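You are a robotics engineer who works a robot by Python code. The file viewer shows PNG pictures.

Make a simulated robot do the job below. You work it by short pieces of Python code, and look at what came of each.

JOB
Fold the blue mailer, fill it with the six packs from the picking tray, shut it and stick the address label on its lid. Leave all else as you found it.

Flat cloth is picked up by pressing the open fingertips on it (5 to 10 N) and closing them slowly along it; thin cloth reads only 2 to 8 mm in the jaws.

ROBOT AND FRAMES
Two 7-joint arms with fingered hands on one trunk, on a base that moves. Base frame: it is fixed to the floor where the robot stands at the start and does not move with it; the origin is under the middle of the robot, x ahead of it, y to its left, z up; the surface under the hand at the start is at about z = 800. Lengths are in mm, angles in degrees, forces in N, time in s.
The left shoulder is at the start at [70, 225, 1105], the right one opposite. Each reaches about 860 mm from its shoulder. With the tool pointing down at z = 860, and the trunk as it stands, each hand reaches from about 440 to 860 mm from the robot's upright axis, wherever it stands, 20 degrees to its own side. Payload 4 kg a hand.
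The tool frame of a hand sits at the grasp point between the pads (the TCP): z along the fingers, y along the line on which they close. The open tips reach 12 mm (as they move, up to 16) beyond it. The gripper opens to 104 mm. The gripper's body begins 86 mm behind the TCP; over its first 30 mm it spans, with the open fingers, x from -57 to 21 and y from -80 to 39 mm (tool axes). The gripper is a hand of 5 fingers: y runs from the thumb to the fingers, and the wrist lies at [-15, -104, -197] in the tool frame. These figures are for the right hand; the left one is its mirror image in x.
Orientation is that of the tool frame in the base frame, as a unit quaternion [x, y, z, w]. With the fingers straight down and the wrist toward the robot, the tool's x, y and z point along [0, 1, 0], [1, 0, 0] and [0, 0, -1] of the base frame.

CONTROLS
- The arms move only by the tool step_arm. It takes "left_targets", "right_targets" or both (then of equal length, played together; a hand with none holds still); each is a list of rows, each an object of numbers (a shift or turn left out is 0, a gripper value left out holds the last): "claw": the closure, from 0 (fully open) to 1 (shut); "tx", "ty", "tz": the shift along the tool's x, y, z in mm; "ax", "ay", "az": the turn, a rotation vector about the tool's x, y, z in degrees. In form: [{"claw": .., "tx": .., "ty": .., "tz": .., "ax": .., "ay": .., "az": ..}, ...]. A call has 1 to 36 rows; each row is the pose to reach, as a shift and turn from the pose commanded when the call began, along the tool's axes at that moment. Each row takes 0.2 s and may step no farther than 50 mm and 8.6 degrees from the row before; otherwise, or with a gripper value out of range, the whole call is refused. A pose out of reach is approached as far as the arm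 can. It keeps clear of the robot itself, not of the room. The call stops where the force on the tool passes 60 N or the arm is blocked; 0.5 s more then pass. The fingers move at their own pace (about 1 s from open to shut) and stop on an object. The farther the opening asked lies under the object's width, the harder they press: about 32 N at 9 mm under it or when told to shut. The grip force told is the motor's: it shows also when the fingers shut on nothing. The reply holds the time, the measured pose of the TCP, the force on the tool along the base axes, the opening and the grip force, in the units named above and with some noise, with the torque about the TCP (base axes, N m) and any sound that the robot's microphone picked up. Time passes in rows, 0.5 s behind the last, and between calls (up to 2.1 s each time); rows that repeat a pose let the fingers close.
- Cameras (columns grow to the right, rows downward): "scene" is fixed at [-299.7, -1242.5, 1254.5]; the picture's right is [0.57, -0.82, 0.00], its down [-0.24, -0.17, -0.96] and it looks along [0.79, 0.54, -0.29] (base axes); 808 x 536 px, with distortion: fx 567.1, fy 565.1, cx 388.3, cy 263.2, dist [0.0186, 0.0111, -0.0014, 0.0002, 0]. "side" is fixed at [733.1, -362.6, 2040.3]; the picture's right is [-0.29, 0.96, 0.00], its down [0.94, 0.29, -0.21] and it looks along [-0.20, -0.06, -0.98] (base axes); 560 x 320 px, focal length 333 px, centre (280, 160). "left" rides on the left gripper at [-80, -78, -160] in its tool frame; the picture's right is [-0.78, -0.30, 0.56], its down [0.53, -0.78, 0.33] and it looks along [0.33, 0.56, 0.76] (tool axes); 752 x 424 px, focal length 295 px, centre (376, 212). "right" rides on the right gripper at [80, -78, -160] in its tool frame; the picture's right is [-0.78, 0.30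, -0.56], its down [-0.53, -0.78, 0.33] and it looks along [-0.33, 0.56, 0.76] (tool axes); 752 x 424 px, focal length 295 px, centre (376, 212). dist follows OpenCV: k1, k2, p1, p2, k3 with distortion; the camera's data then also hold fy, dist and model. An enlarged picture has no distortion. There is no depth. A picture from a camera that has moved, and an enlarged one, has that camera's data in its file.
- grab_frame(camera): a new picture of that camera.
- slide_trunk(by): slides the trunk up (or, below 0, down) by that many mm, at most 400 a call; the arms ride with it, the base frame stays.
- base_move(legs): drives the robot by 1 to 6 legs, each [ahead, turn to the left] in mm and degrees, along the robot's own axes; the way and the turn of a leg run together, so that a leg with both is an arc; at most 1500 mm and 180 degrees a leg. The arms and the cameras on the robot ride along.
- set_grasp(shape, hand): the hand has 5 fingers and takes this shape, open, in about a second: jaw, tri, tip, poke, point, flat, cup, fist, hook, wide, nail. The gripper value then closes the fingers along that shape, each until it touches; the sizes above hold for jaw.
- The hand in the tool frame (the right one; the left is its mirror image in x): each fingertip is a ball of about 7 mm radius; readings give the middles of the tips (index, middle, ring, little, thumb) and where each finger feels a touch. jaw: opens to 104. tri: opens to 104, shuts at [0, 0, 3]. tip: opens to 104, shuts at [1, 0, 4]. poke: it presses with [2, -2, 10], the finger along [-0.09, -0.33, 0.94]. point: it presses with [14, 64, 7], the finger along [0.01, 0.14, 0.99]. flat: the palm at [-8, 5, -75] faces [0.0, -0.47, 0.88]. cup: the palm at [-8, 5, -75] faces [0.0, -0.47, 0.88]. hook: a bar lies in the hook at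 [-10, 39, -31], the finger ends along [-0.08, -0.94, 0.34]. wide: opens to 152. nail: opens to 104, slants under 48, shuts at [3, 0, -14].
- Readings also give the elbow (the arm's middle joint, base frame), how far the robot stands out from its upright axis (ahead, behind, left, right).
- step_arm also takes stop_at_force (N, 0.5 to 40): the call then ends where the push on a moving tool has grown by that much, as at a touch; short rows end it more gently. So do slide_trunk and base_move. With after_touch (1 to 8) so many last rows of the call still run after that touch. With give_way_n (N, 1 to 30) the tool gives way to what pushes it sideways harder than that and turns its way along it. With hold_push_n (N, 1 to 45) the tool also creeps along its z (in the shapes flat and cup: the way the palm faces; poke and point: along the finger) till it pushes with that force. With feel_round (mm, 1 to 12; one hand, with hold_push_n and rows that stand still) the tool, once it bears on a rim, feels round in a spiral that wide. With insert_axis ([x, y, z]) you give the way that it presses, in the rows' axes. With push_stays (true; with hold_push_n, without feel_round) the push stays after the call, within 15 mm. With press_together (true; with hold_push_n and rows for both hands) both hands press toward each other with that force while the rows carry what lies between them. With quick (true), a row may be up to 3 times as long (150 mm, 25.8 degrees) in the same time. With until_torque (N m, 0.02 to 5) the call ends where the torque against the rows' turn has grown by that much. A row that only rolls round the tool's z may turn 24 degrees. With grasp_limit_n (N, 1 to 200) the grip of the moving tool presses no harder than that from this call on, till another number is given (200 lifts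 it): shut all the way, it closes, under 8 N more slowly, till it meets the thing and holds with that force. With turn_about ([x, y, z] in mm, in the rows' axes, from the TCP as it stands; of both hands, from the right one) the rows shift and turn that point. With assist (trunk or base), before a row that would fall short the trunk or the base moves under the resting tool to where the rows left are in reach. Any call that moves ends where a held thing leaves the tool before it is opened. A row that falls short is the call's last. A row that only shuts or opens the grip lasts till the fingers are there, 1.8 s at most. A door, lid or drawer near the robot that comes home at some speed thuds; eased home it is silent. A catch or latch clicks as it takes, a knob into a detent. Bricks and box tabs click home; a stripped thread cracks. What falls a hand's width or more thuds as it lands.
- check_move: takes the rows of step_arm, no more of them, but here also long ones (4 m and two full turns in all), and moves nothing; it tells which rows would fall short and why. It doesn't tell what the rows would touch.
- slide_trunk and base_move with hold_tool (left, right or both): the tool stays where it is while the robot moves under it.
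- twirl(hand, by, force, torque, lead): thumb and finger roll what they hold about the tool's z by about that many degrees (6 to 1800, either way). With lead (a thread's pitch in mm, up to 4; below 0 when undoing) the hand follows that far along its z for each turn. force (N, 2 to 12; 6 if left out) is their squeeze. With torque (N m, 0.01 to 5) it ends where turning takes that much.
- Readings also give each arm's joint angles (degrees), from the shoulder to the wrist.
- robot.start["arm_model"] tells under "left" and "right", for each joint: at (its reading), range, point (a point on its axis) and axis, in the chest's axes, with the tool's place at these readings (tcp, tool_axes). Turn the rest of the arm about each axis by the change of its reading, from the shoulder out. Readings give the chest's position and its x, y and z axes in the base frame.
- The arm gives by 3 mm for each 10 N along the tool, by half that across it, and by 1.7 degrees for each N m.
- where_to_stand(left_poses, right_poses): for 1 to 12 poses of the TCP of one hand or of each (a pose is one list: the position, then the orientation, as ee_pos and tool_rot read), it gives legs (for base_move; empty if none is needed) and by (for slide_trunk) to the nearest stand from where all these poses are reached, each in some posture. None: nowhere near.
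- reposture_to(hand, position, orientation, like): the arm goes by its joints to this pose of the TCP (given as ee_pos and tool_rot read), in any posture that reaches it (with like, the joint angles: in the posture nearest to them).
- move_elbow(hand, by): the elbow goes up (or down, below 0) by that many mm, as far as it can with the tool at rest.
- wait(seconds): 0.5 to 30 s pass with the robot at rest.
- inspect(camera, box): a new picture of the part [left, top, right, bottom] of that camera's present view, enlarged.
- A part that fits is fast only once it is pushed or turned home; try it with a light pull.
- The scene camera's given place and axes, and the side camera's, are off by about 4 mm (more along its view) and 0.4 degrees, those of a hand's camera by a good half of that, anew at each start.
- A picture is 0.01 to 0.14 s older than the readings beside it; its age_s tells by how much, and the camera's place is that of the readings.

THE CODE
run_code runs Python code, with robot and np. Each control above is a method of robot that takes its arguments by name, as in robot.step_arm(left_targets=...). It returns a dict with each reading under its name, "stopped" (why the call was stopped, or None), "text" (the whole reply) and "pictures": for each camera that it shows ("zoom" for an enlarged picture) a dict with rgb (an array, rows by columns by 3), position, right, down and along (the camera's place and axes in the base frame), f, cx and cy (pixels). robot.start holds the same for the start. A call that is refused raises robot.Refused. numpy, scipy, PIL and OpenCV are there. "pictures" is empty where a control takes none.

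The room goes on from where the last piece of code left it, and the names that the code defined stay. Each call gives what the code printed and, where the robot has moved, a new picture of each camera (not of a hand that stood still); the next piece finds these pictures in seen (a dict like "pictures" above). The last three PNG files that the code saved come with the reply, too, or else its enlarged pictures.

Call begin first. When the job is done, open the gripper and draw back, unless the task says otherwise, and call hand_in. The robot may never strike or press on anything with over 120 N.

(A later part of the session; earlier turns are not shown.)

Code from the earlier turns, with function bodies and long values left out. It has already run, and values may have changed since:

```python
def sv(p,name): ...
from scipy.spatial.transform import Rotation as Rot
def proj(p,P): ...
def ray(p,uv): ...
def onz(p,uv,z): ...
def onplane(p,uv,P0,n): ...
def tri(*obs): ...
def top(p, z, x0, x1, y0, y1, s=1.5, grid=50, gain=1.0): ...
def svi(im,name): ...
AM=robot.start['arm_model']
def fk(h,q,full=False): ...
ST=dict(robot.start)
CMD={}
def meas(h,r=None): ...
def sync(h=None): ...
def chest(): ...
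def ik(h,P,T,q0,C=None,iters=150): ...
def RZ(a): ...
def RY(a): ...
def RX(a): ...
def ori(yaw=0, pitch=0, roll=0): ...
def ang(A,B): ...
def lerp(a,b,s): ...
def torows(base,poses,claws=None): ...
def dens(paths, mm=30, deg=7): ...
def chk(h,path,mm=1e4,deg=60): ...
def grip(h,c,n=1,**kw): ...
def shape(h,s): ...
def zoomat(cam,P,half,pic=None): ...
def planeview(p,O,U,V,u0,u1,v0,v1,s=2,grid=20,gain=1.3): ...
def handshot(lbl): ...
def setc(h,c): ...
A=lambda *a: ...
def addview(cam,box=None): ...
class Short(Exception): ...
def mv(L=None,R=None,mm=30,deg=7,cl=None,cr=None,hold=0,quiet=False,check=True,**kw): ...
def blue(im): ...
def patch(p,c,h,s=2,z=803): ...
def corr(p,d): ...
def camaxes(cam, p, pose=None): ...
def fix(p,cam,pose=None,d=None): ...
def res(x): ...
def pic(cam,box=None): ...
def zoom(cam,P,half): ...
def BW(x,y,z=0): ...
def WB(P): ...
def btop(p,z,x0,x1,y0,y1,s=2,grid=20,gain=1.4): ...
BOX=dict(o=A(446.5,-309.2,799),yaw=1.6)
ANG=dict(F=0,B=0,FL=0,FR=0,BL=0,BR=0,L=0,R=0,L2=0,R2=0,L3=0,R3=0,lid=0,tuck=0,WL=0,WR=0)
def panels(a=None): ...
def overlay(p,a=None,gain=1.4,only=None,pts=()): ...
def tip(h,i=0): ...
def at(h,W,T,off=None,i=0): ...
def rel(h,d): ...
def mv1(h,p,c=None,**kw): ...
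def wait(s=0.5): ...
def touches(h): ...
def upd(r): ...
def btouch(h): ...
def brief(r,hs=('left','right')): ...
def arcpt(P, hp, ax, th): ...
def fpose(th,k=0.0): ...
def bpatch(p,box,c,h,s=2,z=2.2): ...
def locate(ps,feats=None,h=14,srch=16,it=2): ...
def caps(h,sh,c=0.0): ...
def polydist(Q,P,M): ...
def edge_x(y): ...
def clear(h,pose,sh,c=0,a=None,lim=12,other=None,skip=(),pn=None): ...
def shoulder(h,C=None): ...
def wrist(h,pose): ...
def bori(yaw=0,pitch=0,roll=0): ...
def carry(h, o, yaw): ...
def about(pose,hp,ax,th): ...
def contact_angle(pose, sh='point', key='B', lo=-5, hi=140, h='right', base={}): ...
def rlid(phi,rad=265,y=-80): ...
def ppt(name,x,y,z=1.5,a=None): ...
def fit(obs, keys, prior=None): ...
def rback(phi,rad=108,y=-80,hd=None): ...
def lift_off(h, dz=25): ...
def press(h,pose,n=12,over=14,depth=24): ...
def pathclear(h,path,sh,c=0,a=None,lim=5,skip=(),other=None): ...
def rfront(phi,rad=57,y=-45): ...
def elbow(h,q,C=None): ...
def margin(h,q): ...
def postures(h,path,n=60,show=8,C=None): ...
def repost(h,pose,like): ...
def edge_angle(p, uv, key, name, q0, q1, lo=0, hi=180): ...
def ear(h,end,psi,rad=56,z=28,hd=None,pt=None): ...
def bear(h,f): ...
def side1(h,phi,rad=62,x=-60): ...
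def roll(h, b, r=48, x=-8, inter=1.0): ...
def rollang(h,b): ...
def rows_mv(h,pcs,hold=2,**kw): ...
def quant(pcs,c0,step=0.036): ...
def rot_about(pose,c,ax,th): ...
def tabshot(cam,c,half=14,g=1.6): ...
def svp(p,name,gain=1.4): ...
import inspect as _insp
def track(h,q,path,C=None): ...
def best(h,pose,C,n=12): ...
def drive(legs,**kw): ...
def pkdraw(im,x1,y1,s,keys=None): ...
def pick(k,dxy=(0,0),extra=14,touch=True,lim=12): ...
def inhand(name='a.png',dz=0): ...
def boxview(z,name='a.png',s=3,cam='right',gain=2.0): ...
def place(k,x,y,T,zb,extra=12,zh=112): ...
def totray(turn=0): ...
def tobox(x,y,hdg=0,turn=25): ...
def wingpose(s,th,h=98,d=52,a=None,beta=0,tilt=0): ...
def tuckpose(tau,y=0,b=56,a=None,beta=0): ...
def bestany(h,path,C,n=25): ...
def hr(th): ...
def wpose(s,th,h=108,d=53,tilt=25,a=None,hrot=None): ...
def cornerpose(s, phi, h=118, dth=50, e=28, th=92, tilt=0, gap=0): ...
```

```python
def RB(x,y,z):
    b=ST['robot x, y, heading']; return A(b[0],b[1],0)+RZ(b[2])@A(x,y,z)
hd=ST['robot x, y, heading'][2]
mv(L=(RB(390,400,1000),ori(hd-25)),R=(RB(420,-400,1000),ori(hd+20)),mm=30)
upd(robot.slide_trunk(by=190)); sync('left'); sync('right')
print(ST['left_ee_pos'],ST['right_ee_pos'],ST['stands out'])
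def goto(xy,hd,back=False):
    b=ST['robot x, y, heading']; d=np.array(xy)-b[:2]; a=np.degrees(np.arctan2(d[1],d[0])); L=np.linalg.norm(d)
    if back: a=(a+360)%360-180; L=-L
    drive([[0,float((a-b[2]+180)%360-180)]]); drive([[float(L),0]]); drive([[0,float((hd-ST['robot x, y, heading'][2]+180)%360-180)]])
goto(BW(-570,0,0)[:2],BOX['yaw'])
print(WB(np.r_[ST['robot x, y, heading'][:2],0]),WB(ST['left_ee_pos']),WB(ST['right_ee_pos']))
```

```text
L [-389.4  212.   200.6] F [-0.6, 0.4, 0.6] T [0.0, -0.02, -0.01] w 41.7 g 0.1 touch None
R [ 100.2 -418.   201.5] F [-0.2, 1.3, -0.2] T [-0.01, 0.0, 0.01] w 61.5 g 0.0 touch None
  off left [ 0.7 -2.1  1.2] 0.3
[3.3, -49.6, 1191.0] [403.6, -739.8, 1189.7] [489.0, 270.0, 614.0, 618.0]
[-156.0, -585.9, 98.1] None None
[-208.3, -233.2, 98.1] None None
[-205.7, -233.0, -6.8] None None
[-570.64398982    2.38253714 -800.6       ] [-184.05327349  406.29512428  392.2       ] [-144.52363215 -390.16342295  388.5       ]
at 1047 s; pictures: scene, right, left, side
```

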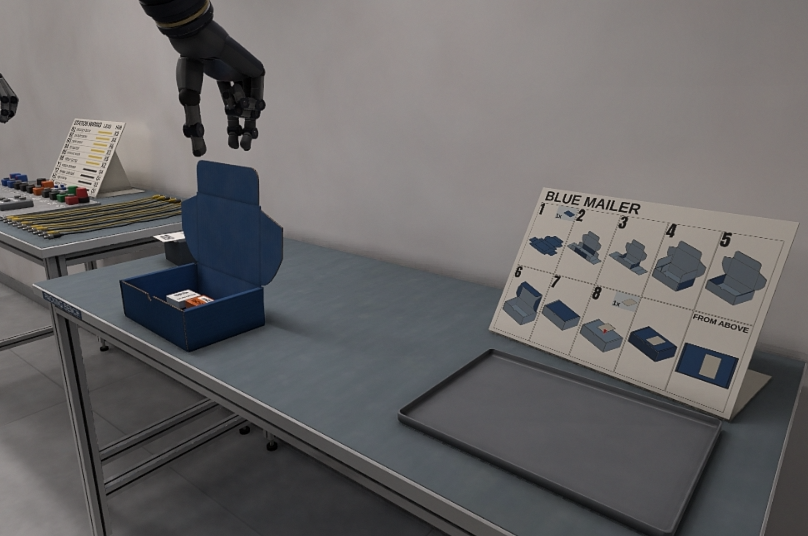

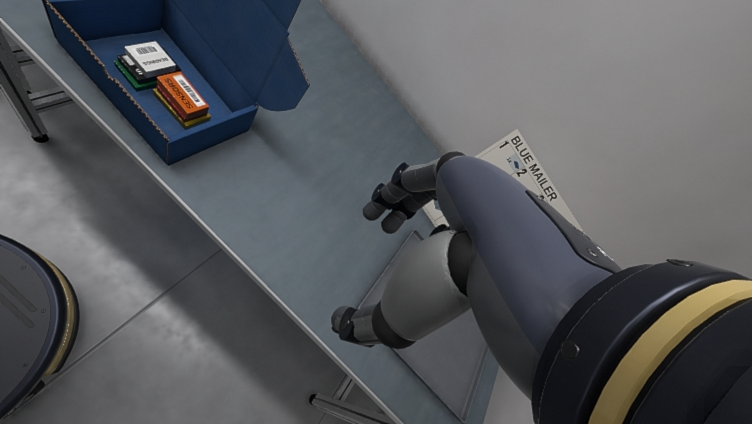

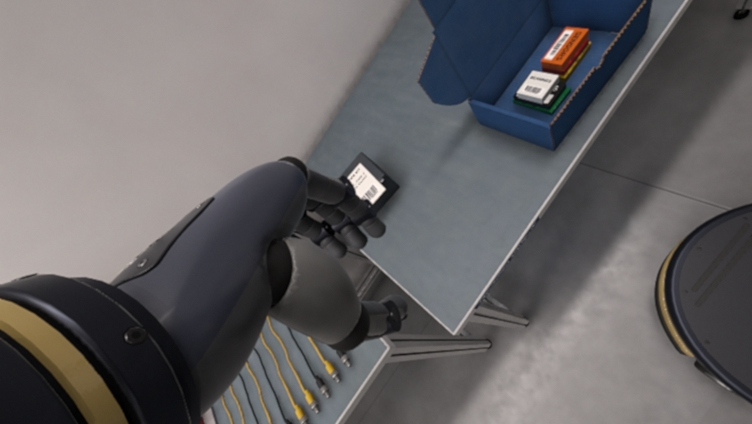

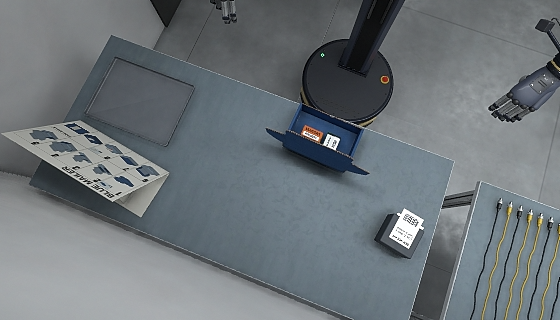

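```python
zs=pic('scene',[110,150,420,356]); svi(overlay(zs,gain=1.8,only=('lid','tuck','WL','WR','B','F')),'a.png')
zr=zoom('right',BW(90,-110,110),110); svi(overlay(zr,gain=1.8,only=('lid','tuck','WL','WR','B','F')),'b.png')
zl=zoom('left',BW(90,110,110),110); svi(overlay(zl,gain=1.8,only=('lid','tuck','WL','WR','B','F')),'c.png')
```

```text
at 1047 s; pictures: a.png, b.png, c.png
```

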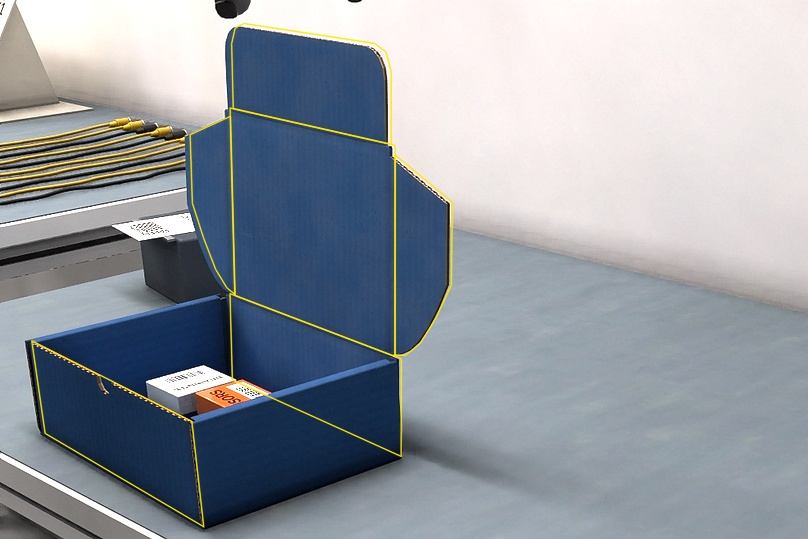

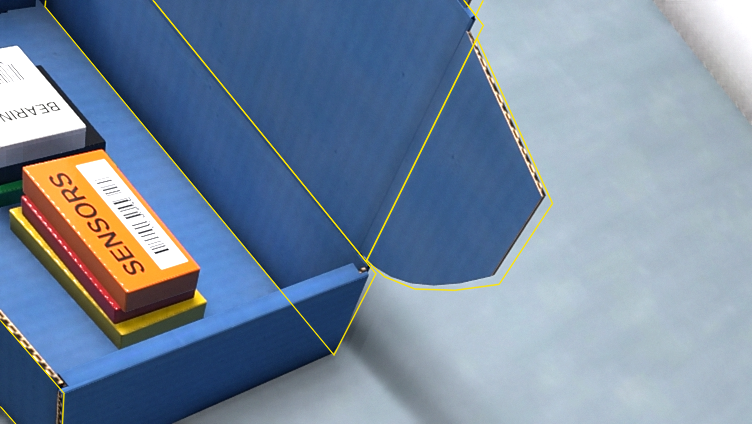

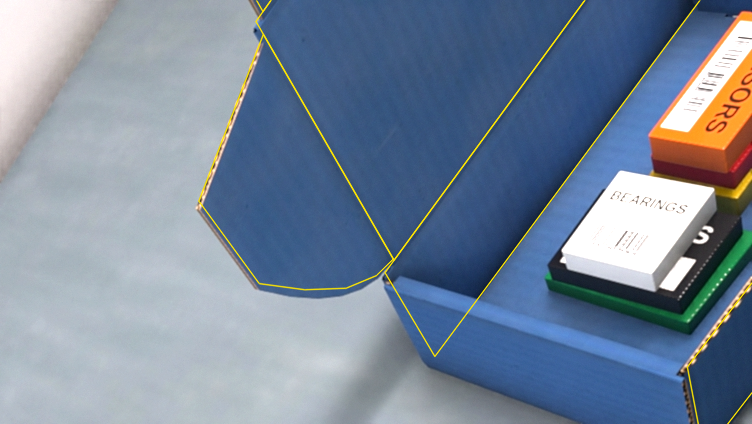

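```python
obs=[(zs,'WR',(288,-182.5,1.5),(448,203)),(zs,'WL',(288,182.5,1.5),(185,135)),(zs,'lid',(319,-115,1.5),(391,146)),(zs,'lid',(319,115,1.5),(226,110)),(zs,'F',(-159,123,1.5),(33,343)),(zs,'F',(-159,-123,1.5),(192,421)),
(zr,'WR',(288,-182.5,1.5),(543,196)),(zr,'WR',(228,-182.5,1.5),(493,276)),(zr,'F',(-159,-123,1.5),(62,388)),(zl,'WL',(288,182.5,1.5),(199,208)),(zl,'WL',(228,182.5,1.5),(256,290)),(zl,'F',(-159,123,1.5),(685,369))]
fit(obs,['x','y','yaw','B','lid'])
print(WB(tri((zs,(448,203)),(zr,(543,196)))[0]),WB(tri((zs,(185,135)),(zl,(199,208)))[0]))
svi(overlay(zs,gain=1.8,only=('lid','tuck','WL','WR','B','F')),'a.png')
svi(overlay(zr,gain=1.8,only=('lid','tuck','WL','WR','B','F')),'b.png')
svp(pic('scene',[225,255,300,305]),'c.png',2.2)
```

```text
{'x': 360.3, 'y': -309.9, 'yaw': -7.4, 'B': 86.9, 'lid': -1.4} res mm [1.6 0.9 1.3 2.5 3.6 1.1 1.8 1.5 0.4 0.6 1.3 0.9]
[  97.1404732  -180.16450487  205.2       ] [ 95.85183894 182.3254804  206.7       ]
at 1047 s; pictures: a.png, b.png, c.png
```

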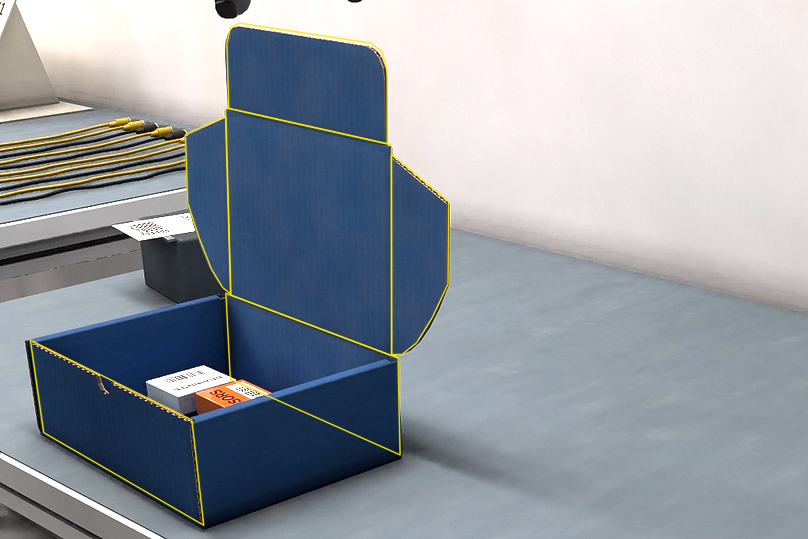

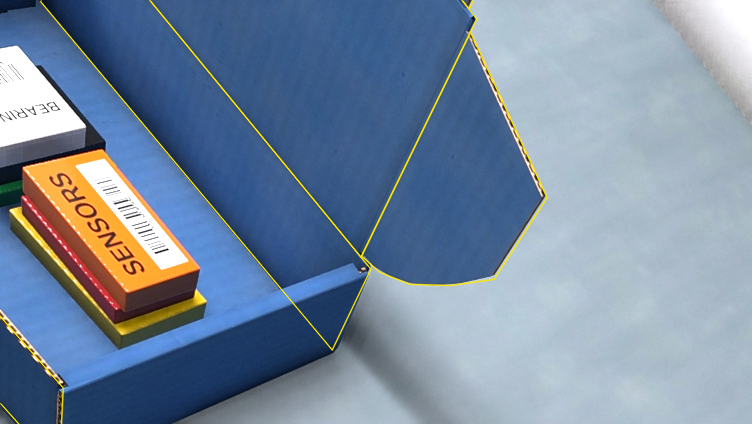

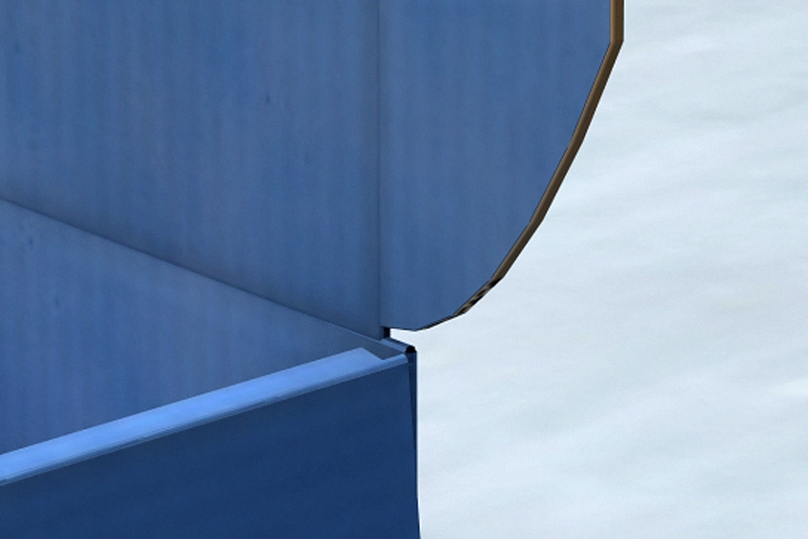

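```python
upd(robot.slide_trunk(by=float(1185-ST['chest position'][2]))); sync('left'); sync('right')
def hrt(t): return float(np.interp(t,[0,15,30,60,80,103],[0,21,35,58,70,78]))
def tpose(tau,y=-15,b=56,a=None):
    T=tuckpose(hrt(tau),y,b,a)[1]; P=(panels({**(a or {}),'tuck':tau})['tuck'][1]@np.r_[319+b,y,1.5,1])[:3]
    return (P-T@A(0,0,3.5),T)
g=tpose(0); pre=(g[0]-g[1]@A(0,0,55),g[1])
path=[(BW(-100,-330,380),bori(15)),(BW(0,-150,385),bori(5)),pre]
print(track('right',np.array(ST['right_joint angles']),[CMD['right']]+path+[tpose(t) for t in (0,30,60,80,100)]))
print(pathclear('right',[CMD['right']]+path,'tri',0.7,lim=25))
mv(R=path,mm=28,cr=0.7,hold=2)
print(ST['right_joint angles'],ST['chest position'])
chk('right',[tpose(t) for t in (0,15,30,45,60,80,100)])
svi(overlay(pic('right'),gain=1.8,only=('lid','tuck','WL','WR')),'a.png')
```

```text
(14.68381731345248, array([  80.90266103,   19.93452829, -114.98680619,  106.61739966,
        -34.28832342, -100.31618269,  111.80120355]))
{}
R [106.8 -14.8 355. ] F [0.76, 0.18, -0.1] T [0.0, 0.0, -0.03] w 32.1 g 0.1 touch None
  off right [-0.7  0.3  2.5] 0.2
[103.3, 9.3, -79.3, 59.1, 69.5, -86.8, 49.3] [-204.7, -232.9, 1184.9]
every row is in reach
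right fingertips at the last pose, as now bent (base frame): [[408.0, -322.0, 1055.0], [405.0, -339.0, 1055.0], [339.0, -347.0, 1044.0], [332.0, -357.0, 1045.0], [392.0, -329.0, 1011.0]]
at 1055 s; pictures: scene, right, left, side, a.png
```

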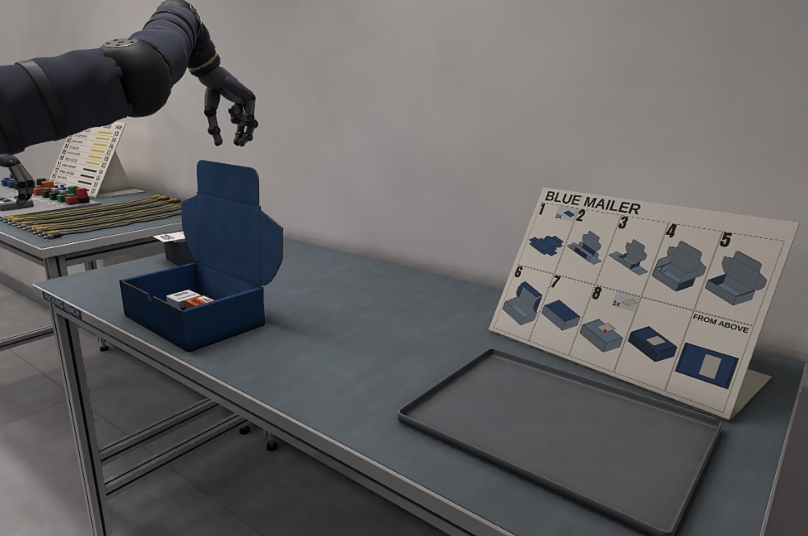

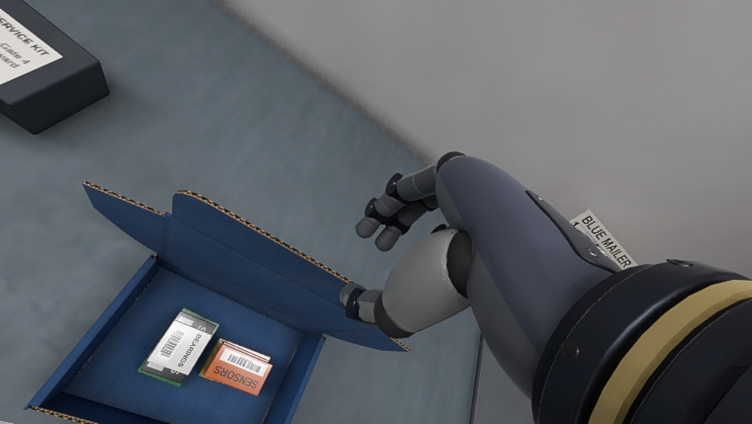

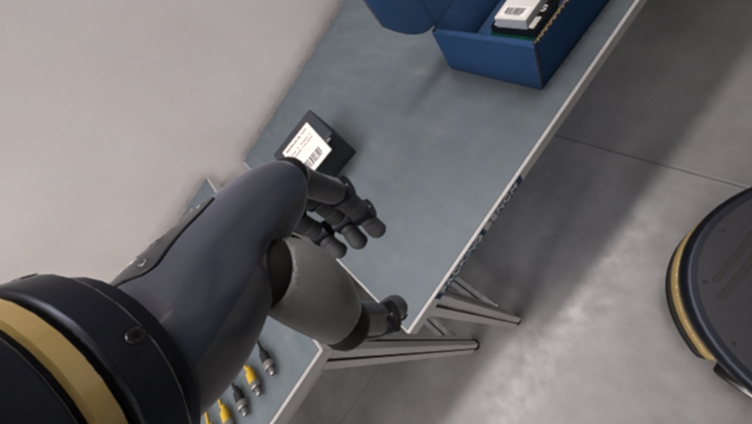

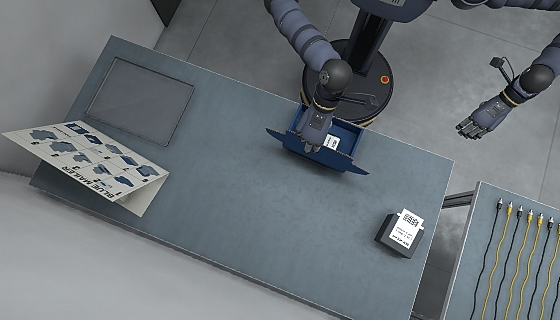

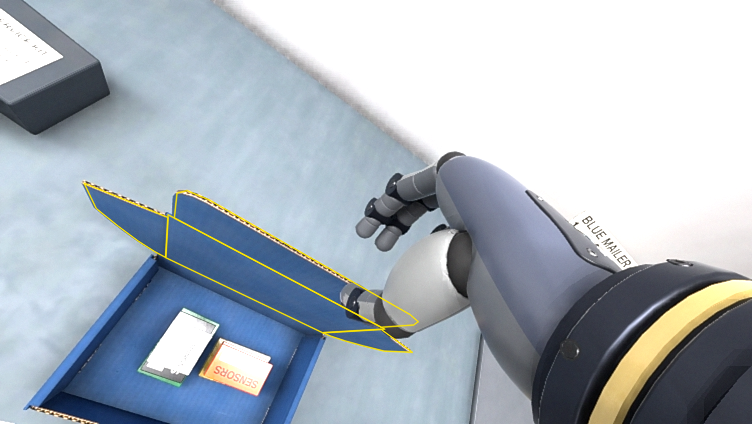

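```python
r=mv(R=g,mm=6,hold=1,stop_at_force=3)
r=upd(robot.step_arm(right_targets=[dict(claw=c) for c in (0.78,0.86,0.93,1.0,1.0,1.0)],grasp_limit_n=12)); brief(r,['right'])
for seg in ((3,6,9,12,15),(19,23,27,31,35)):
    mv(R=[tpose(t) for t in seg],mm=5,deg=3,hold=2)
zs=pic('scene',[110,130,420,356]); svi(overlay(zs,{'tuck':35},gain=1.8,only=('lid','tuck','WL','WR','B','F')),'a.png')
```

```text
R [102.2 -14.5 297.7] F [-0.2, 0.3, 0.4] T [0.0, -0.05, 0.01] w 32.1 g 0.1 touch None
R [102.4 -14.  297.7] F [-0.01, 0.06, 0.06] T [-0.02, -0.01, 0.01] w 2.1 g 11.7 touch [[104.2, -5.3, 292.7], [104.4, -24.4, 294.6], None, None, [101.9, -13.8, 295.5]]
R [ 85.5 -14.4 297.6] F [0.02, -0.56, 1.99] T [0.0, 0.01, -0.04] w 1.5 g 11.9 touch [[88.0, -6.0, 295.0], [88.9, -23.5, 296.5], None, None, [86.1, -13.4, 293.6]]
R [ 66.6 -13.7 295.4] F [-0.76, -1.84, 9.05] T [0.04, 0.06, -0.04] w 2.3 g 11.7 touch [[71.1, -3.9, 296.3], [70.7, -21.2, 297.0], None, None, [68.8, -12.9, 291.5]]
  off right [-1.3  1.5  5.8] 0.4
at 1066 s; pictures: scene, right, side, a.png
```

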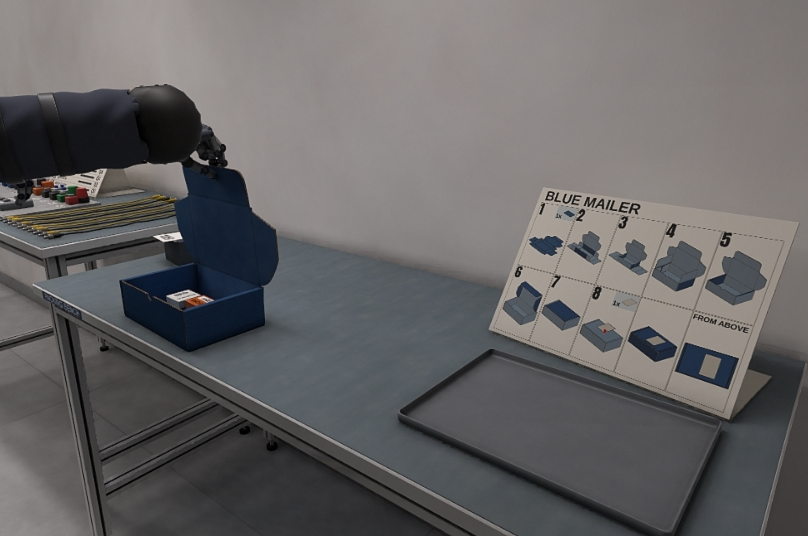

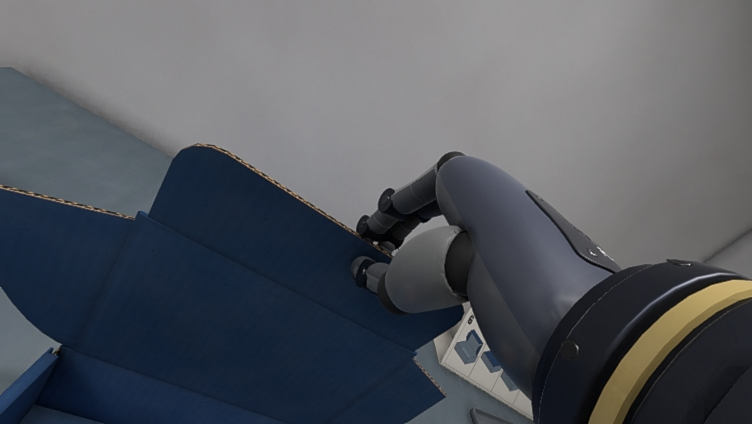

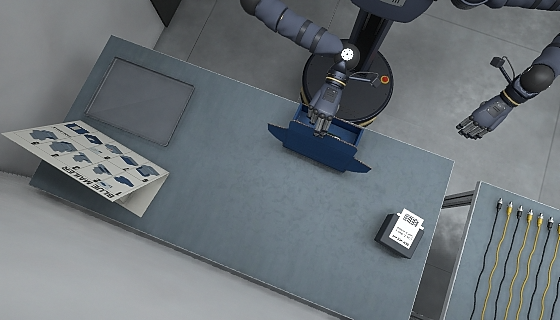

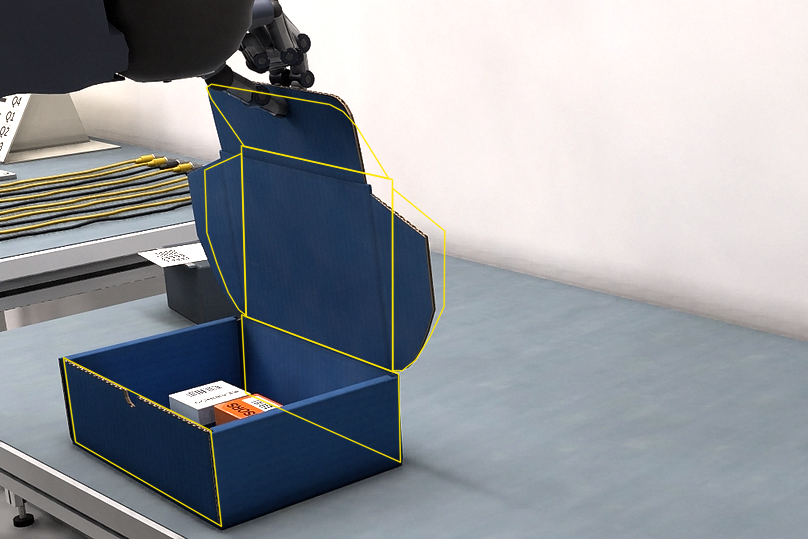

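```python
r=upd(robot.step_arm(right_targets=[dict(claw=1.0)]*4,grasp_limit_n=28)); brief(r,['right'])
for seg in ((37,39),(42,45)):
    mv(R=[tpose(t) for t in seg],mm=3,deg=2,hold=2)
zs=pic('scene',[110,130,420,356]); svi(overlay(zs,{'tuck':45},gain=1.8,only=('lid','tuck','WL','WR','B','F')),'a.png')
```

```text
R [ 66.7 -14.8 293.6] F [-0.81, -1.83, 8.07] T [0.0, 0.04, 0.0] w 1.6 g 27.7 touch [[71.2, -7.7, 293.9], [71.0, -23.4, 294.8], None, None, [68.2, -14.6, 291.2]]
R [ 61.  -13.1 294. ] F [-0.69, 0.7, 10.3] T [-0.03, 0.04, 0.05] w 1.9 g 28.1 touch [[65.0, -6.2, 294.7], [66.7, -22.0, 295.2], None, None, [63.7, -13.2, 292.3]]
  off right [-3.3  2.3  6.7] 0.7
R [ 55.5 -13.  291.1] F [-1.74, -0.64, 12.82] T [0.01, 0.04, 0.02] w 2.3 g 28.4 touch [[60.3, -6.0, 293.0], [60.2, -21.9, 292.5], None, None, [59.1, -13.4, 289.5]]
  off right [-3.9  2.5  7.5] 0.7
at 1069 s; pictures: scene, right, side, a.png
```

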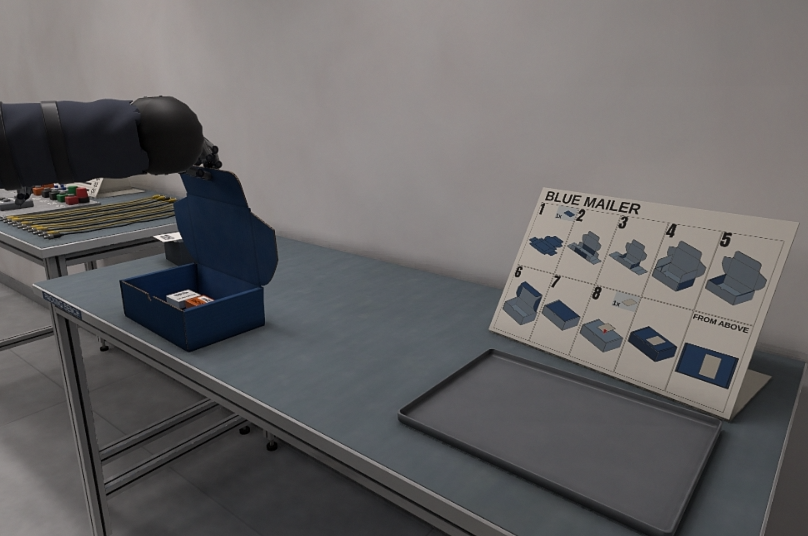

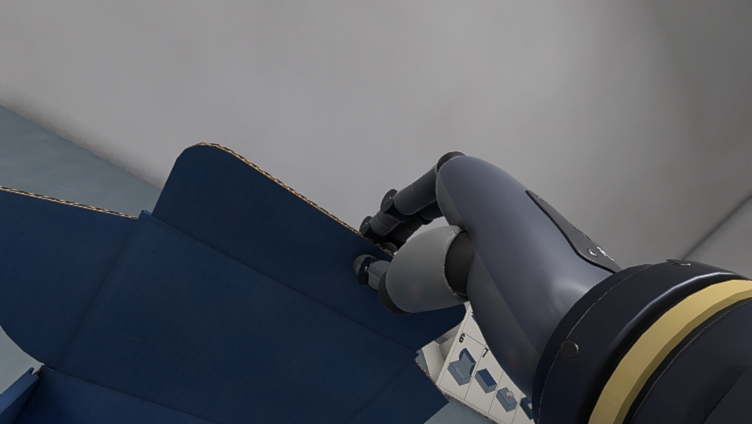

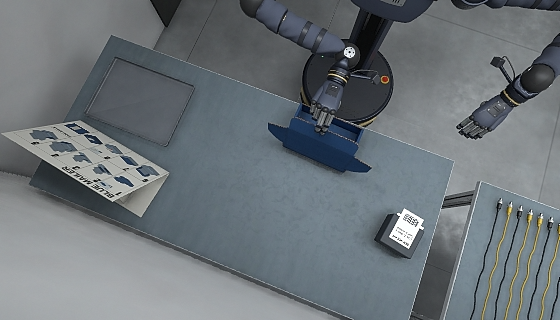

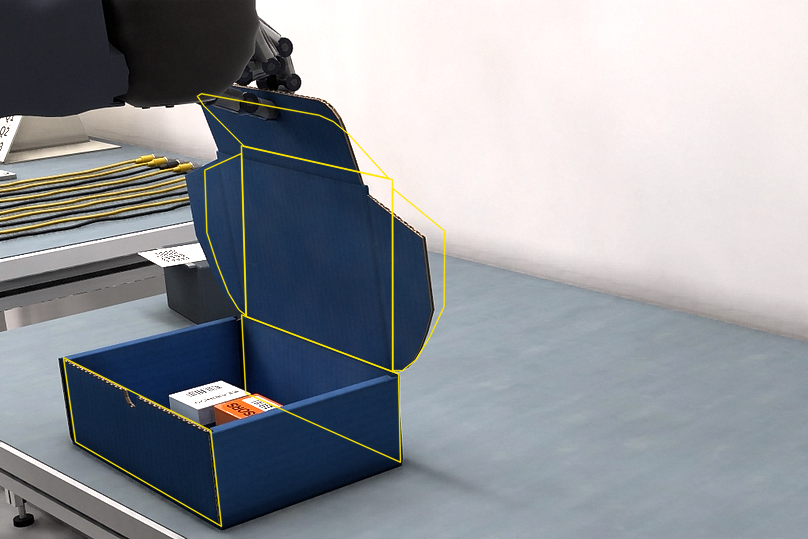

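```python
for seg in ((47,49),(51,53),(55,57),(59,61)):
    r=mv(R=[tpose(t) for t in seg],mm=3,deg=2,hold=1)
    if np.linalg.norm(r['right_wrist_force'])>20: break
zs=pic('scene',[110,130,420,356]); svi(overlay(zs,{'tuck':seg[-1]},gain=1.8,only=('lid','tuck','WL','WR','B','F')),'a.png')
```

```text
R [ 53.2 -15.3 290.1] F [-1.7, -2.3, 13.9] T [0.02, -0.01, -0.05] w 2.1 g 27.6 touch [[58.1, -5.5, 291.8], [57.9, -24.1, 292.1], None, None, [55.7, -14.4, 288.7]]
  off right [-3.5  0.2  9.3] 1.1
R [ 49.6 -13.9 289. ] F [-2.4, -1.4, 15.2] T [0.01, -0.02, 0.01] w 2.0 g 28.3 touch [[54.1, -4.8, 290.1], [53.4, -22.8, 291.5], None, None, [52.1, -13.2, 287.2]]
  off right [-4.1  1.6 11.1] 1.0
  resync right [-4.1  1.6 11.1]
R [ 52.2 -13.  268.1] F [-1.3, 2.2, 5.4] T [0.02, -0.08, 0.05] w 1.5 g 28.0 touch [[56.4, -4.9, 266.3], [54.1, -22.7, 267.3], None, None, [52.1, -12.1, 265.5]]
  off right [ 1.2  1.9 -6.6] 0.4
R [ 50.8 -13.1 263.7] F [-0.1, 1.9, 7.8] T [-0.02, -0.1, 0.03] w 1.1 g 27.9 touch [[54.6, -5.0, 262.3], [53.8, -22.1, 262.6], None, None, [51.7, -12.5, 260.9]]
  off right [ 2.1  1.7 -7.7] 0.4
at 1073 s; pictures: scene, right, side, a.png
```

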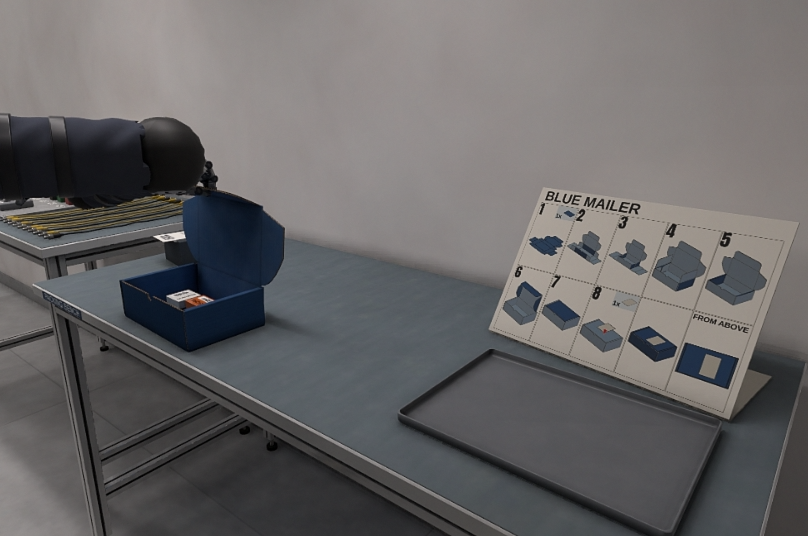

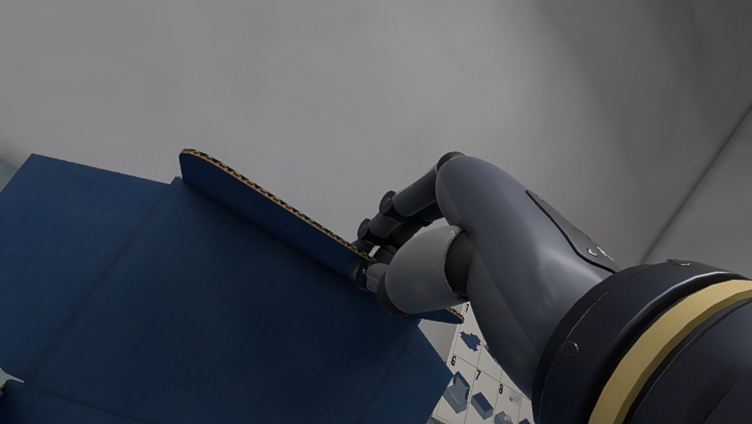

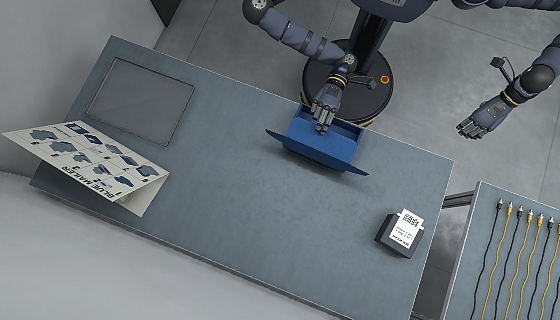

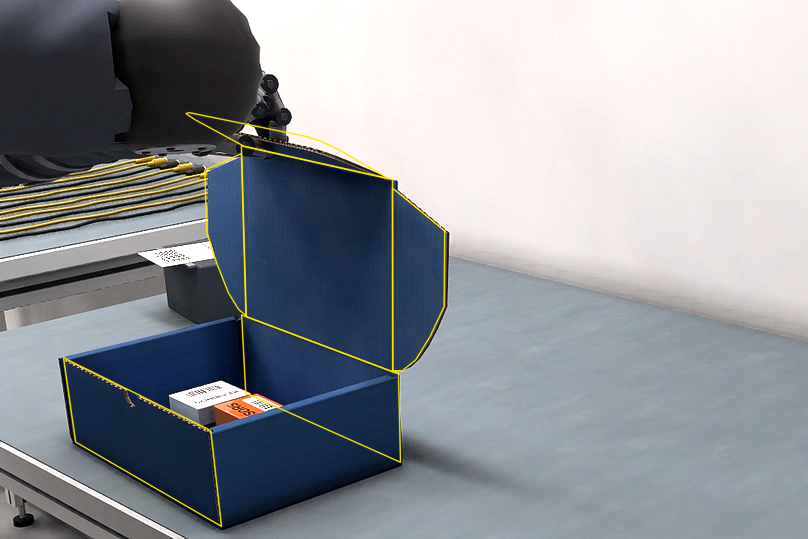

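```python
src=_insp.getsource(mv).replace("if np.linalg.norm(meas(h)[0]-CMD[h][0])>4+0.5*f or","if f<2.5 and np.linalg.norm(meas(h)[0]-CMD[h][0])>6 or f<2.5 and")
exec(src)
CMD['right']=(CMD['right'][0]+A(4.1,-1.6,-11.1),CMD['right'][1])
print(WB(CMD['right'][0]),[WB(tpose(t)[0]).round(1) for t in (70,75,80,90,100)])
r=upd(robot.step_arm(right_targets=[dict(claw=1.0)]*2,grasp_limit_n=18))
for seg in ((76,80),(84,88,92),(95,98)):
    r=mv(R=[tpose(t) for t in seg],mm=3,deg=3,hold=2)
zs=pic('scene',[110,130,420,356]); svi(overlay(zs,{'tuck':seg[-1]},gain=1.8,only=('lid','tuck','WL','WR','B','F')),'a.png')
```

```text
[ 53.16876    -16.05515729 260.28689243] [array([ 44.4, -15. , 263.4]), array([ 42.5, -15. , 258.7]), array([ 41. , -15. , 253.9]), array([ 39.3, -15. , 244.1]), array([ 39.3, -15. , 234.1])]
R [ 39.2 -15.  256.2] F [-1.41, -1.77, 4.59] T [0.12, -0.02, -0.06] w 0.2 g 18.0 touch [[41.4, -2.1, 254.5], [41.7, -23.4, 254.5], None, None, [39.5, -13.5, 251.1]]
  off right [-1.7  0.3  2.3] 0.7
R [ 37.2 -15.3 244.4] F [-1.08, -1.7, 4.32] T [0.11, -0.1, -0.08] w 0.2 g 17.7 touch [[40.6, -3.8, 242.5], [40.8, -23.8, 242.9], None, None, [38.3, -12.8, 239.6]]
  off right [-2.  -0.1  2.3] 0.6
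R [ 37.4 -16.7 240.2] F [-0.86, -1.15, 5.66] T [0.13, -0.16, -0.06] w 0.3 g 18.5 touch [[41.1, -3.2, 239.0], [44.1, -23.3, 238.7], None, None, [35.5, -15.1, 234.8]]
  off right [-2.  -1.5  4.1] 0.2
at 1079 s; pictures: scene, right, side, a.png
```

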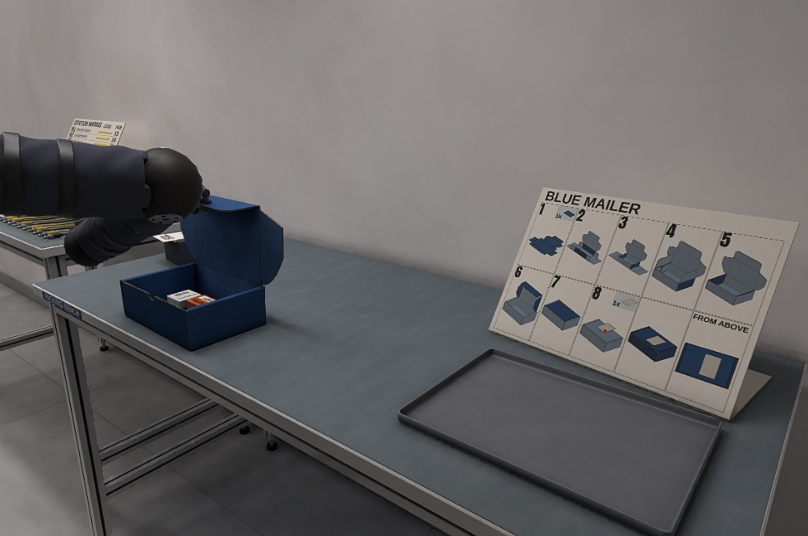

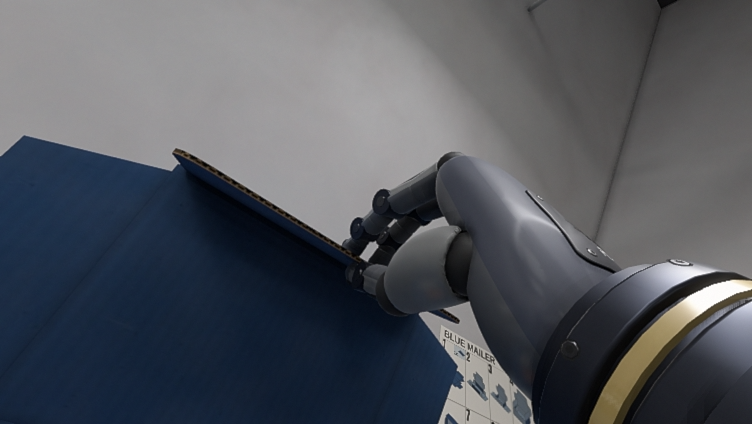

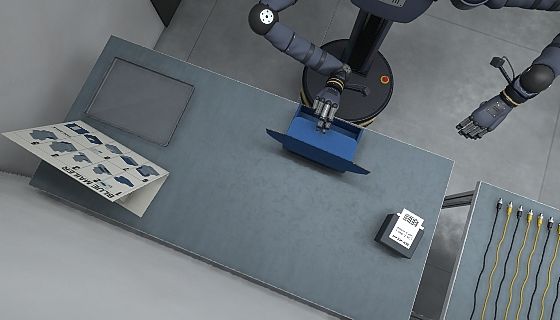

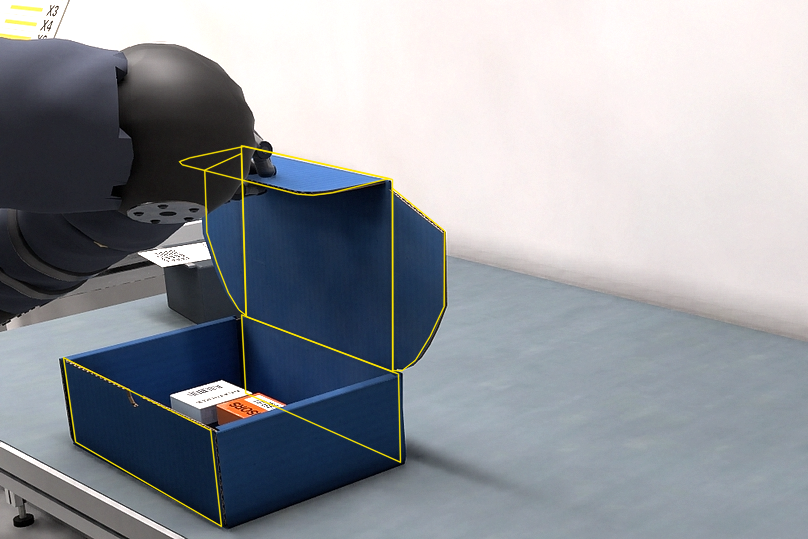

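```python
for seg in ((92,86),(80,75),(70,66)):
    r=mv(R=[tpose(t) for t in seg],mm=4,deg=3,hold=2)
r=upd(robot.step_arm(right_targets=[dict(claw=c) for c in (0.9,0.8,0.7,0.6,0.55,0.55)])); brief(r,['right'])
P,T=CMD['right']; r=mv(R=(P-T@A(0,0,55),T),mm=8,stop_at_force=3)
mv(R=(BW(-90,-200,330),bori(20,40)),mm=20,hold=1)
zs=pic('scene',[110,130,420,356]); svi(overlay(zs,{'tuck':62},gain=1.8,only=('lid','tuck','WL','WR','B','F')),'a.png')
```

```text
R [ 39.5 -15.2 250.1] F [-0.05, -1.58, 2.09] T [0.13, -0.04, -0.08] w 0.2 g 17.5 touch [[42.7, -3.1, 248.5], [42.2, -24.1, 248.3], None, None, [40.0, -13.5, 245.8]]
R [ 41.1 -14.4 259. ] F [0.05, 0.54, 1.84] T [0.14, -0.04, -0.03] w 0.2 g 18.5 touch [[43.6, -1.5, 257.7], [44.1, -23.9, 257.8], None, None, [41.4, -12.6, 255.2]]
R [ 44.6 -15.6 267.5] F [0.6, 0.5, 0.06] T [0.02, 0.01, -0.04] w 0.3 g 18.6 touch [[46.5, -4.8, 265.7], [47.0, -23.9, 266.2], None, None, [45.1, -13.6, 263.3]]
R [ 44.3 -15.6 267.1] F [0.04, -0.26, 0.12] T [0.01, -0.04, 0.02] w 45.5 g 0.1 touch None
R [ -1.2 -15.1 297.2] F [0.3, 0.0, 0.4] T [0.0, -0.01, -0.01] w 45.5 g 0.1 touch None
Traceback (most recent call last):
  File "code144", line 5, in <module>
    mv(R=(BW(-90,-200,330),bori(20,40)),mm=20,hold=1)
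    ~~^^^^^^^^^^^^^^^^^^^^^^^^^^^^^^^^^^^^^^^^^^^^^^^
Short: not moved (row offset 0): right hand would fall short: row 8, 9, 10, 11, 12 (row 8: joint 4 at its end (1 is at the shoulder); short by 19.0 mm and 2.0 degrees; the last pose is in reach with the trunk moved by -50.0 mm; with assist the robot looks for a place from which the rows are in reach)
right fingertips at the last pose, as now bent (base frame): [[268.0, -481.0, 1150.0], [273.0, -499.0, 1150.0], [211.0, -529.0, 1173.0], [208.0, -541.0, 1176.0], [224.0, -501.0, 1112.0]]
at 1090 s; pictures: scene, right, side
```

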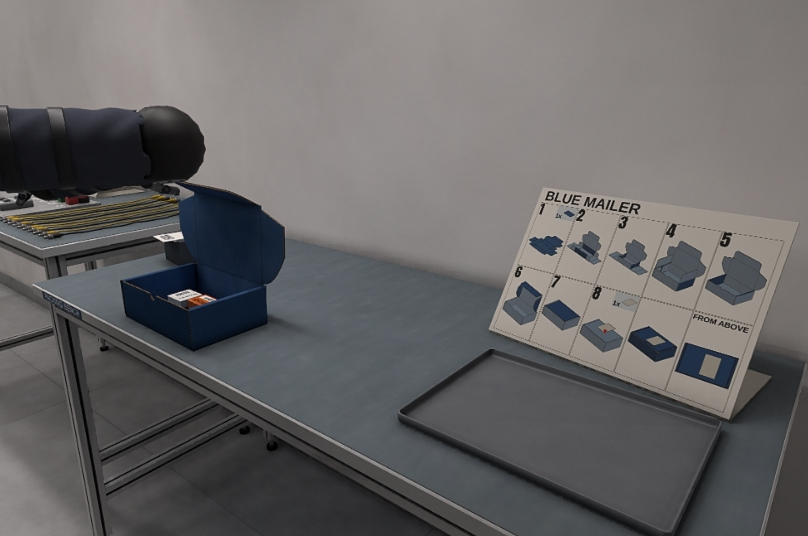

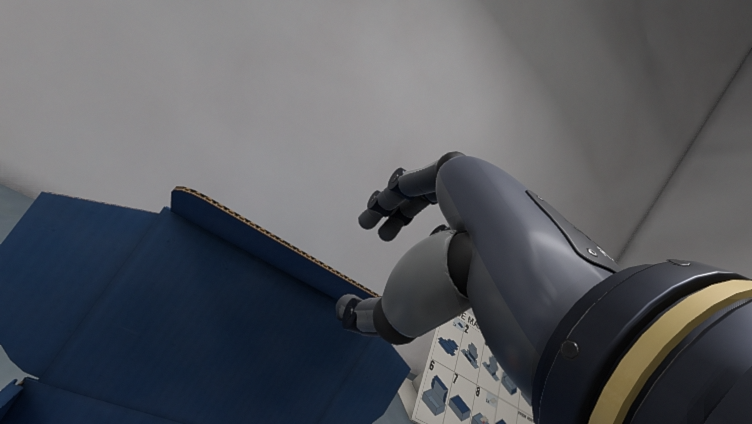

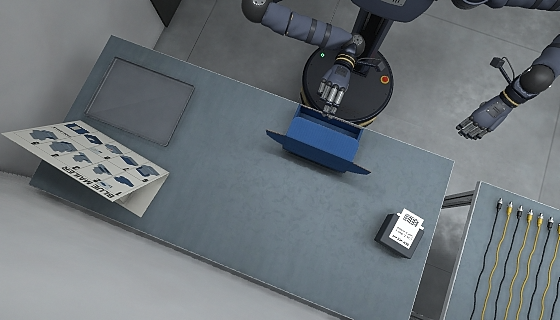

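```python
ANG['tuck']=66
def wdeep(s,rot,h=92,d=8,tilt=15,lead=20):
    th=max(0,rot-lead); return wpose(s,th,h,d,tilt,hrot=rot)
print(ST['right_joint angles'],ST['left_joint angles'],ST['chest position'])
for h_,s in (('right',-1),('left',1)):
    path=[wdeep(s,0,d=115)]+[wdeep(s,r_) for r_ in (0,20,45,70)]
    m,q,q2=bestany(h_,path,None,16); print(h_,round(m),q.round(),q2.round())
    mid=[(BW(0,s*200,310),wdeep(s,40,tilt=40)[1]),(BW(70,s*290,230),wdeep(s,10,tilt=25)[1])] if s<0 else [(BW(-40,330,230),wdeep(s,0,tilt=55)[1])]
    print(track(h_,np.array(ST[h_+'_joint angles']),[CMD[h_]]+mid+path[:1]),track(h_,np.array(ST[h_+'_joint angles']),[CMD[h_]]+mid+path))
    print(pathclear(h_,[CMD[h_]]+mid+path[:1],'jaw',0.6,lim=25))
for r_ in (0,20,45,70): print(r_,clear('right',wdeep(-1,r_),'jaw',1,a={'WR':max(0,r_-20)},lim=10,other=(wdeep(1,r_),'jaw',1)))
```

```text
[90.5, 23.4, -103.8, 123.0, -8.3, -101.4, 100.9] [60.7, 106.7, -60.6, 125.6, 100.4, -49.3, -5.4] [-204.0, -231.9, 1188.0]
right 17 [ 38.  38. -20.  66. 109. -57.  14.] [ 16.  -6. -18. 105. -43. -60. 115.]
(13.486492075925327, array([ 52.3453407 ,  51.1377049 , -56.85536178,  66.14652668,
       144.35784484, -42.45833282,   0.20679201])) (-99, array([ 50.96014947,  30.82144218, -70.91000279, 105.16941414,
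       164.        ,  87.751047  , -16.80173614]))
{}
left 15 [ 40.  36. -22.  66. 108. -56.  15.] [ 17.  -8. -19. 103. -44. -60. 116.]
(18.139797666030958, array([ 48.66603901,  46.06341983, -47.39514874,  65.79690844,
       132.62723312, -44.82497006,   6.113662  ])) (-99, array([ 52.19760401,  27.86459792, -72.32780533, 103.28687143,
       164.        ,  87.90866754, -16.76869428]))
{}
0 {'thumb/lid': 2, 'index/lid': 0, 'middle/lid': 3, 'thumb/WR': -2, 'ring/WR': -3, 'little/WR': -3, 'index/WR': -3, 'middle/WR': -3}
20 {'thumb/lid': 0, 'index/lid': 2, 'middle/lid': 4, 'thumb/WR': -2, 'ring/WR': -7, 'little/WR': -9, 'index/WR': -2, 'middle/WR': -4}
45 {'thumb/lid': 0, 'index/lid': 2, 'middle/lid': 4, 'thumb/WR': -2, 'ring/WR': -7, 'little/WR': -9, 'index/WR': -2, 'middle/WR': -4}
70 {'thumb/lid': 0, 'index/lid': 2, 'middle/lid': 4, 'thumb/WR': -2, 'ring/WR': -7, 'little/WR': -9, 'index/WR': -2, 'middle/WR': -4}
at 1090 s; pictures: none, as the robot has not moved
```

```python
midR=[(BW(0,-200,310),wdeep(-1,40,tilt=40)[1]),(BW(70,-290,230),wdeep(-1,10,tilt=25)[1]),wdeep(-1,0,d=125)]
midL=[(BW(-100,370,225),lerp(CMD['left'],wdeep(1,0),0.3)[1]),(BW(30,320,220),wdeep(1,0,tilt=40)[1]),wdeep(1,0,d=125)]
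mv(L=midL,R=midR,mm=25,deg=6,hold=2)
shape('right','jaw')
upd(robot.step_arm(left_targets=[dict(claw=0.62)]*3,right_targets=[dict(claw=0.62)]*3))
for h_ in ('left','right'): print(ST[h_+'_joint angles'],WB(ST[h_+'_elbow']).round())
print(WB(elbow('right',np.array([38,38,-20,66,109,-57,14.]))).round())
zs=pic('scene',[110,130,420,356]); svi(overlay(zs,gain=1.8,only=('lid','tuck','WL','WR','B','F')),'a.png')
```

```text
L [ 93.9 242.  171.1] F [0.16, -0.21, -0.28] T [-0.01, 0.01, -0.01] w 41.7 g 0.1 touch None
R [  90.  -242.5  172.8] F [0.33, 0.15, -0.36] T [-0.03, 0.01, 0.02] w 45.5 g 0.0 touch None
  off right [-3.   1.3  1.3] 0.9
[49.9, 47.0, -49.2, 64.5, 135.3, -45.6, 4.6] [-315.  463.  244.]
[50.5, 51.4, -52.6, 66.7, 139.6, -44.1, 4.0] [-319. -467.  254.]
[-318. -416.  189.]
at 1098 s; pictures: scene, right, left, side, a.png
```

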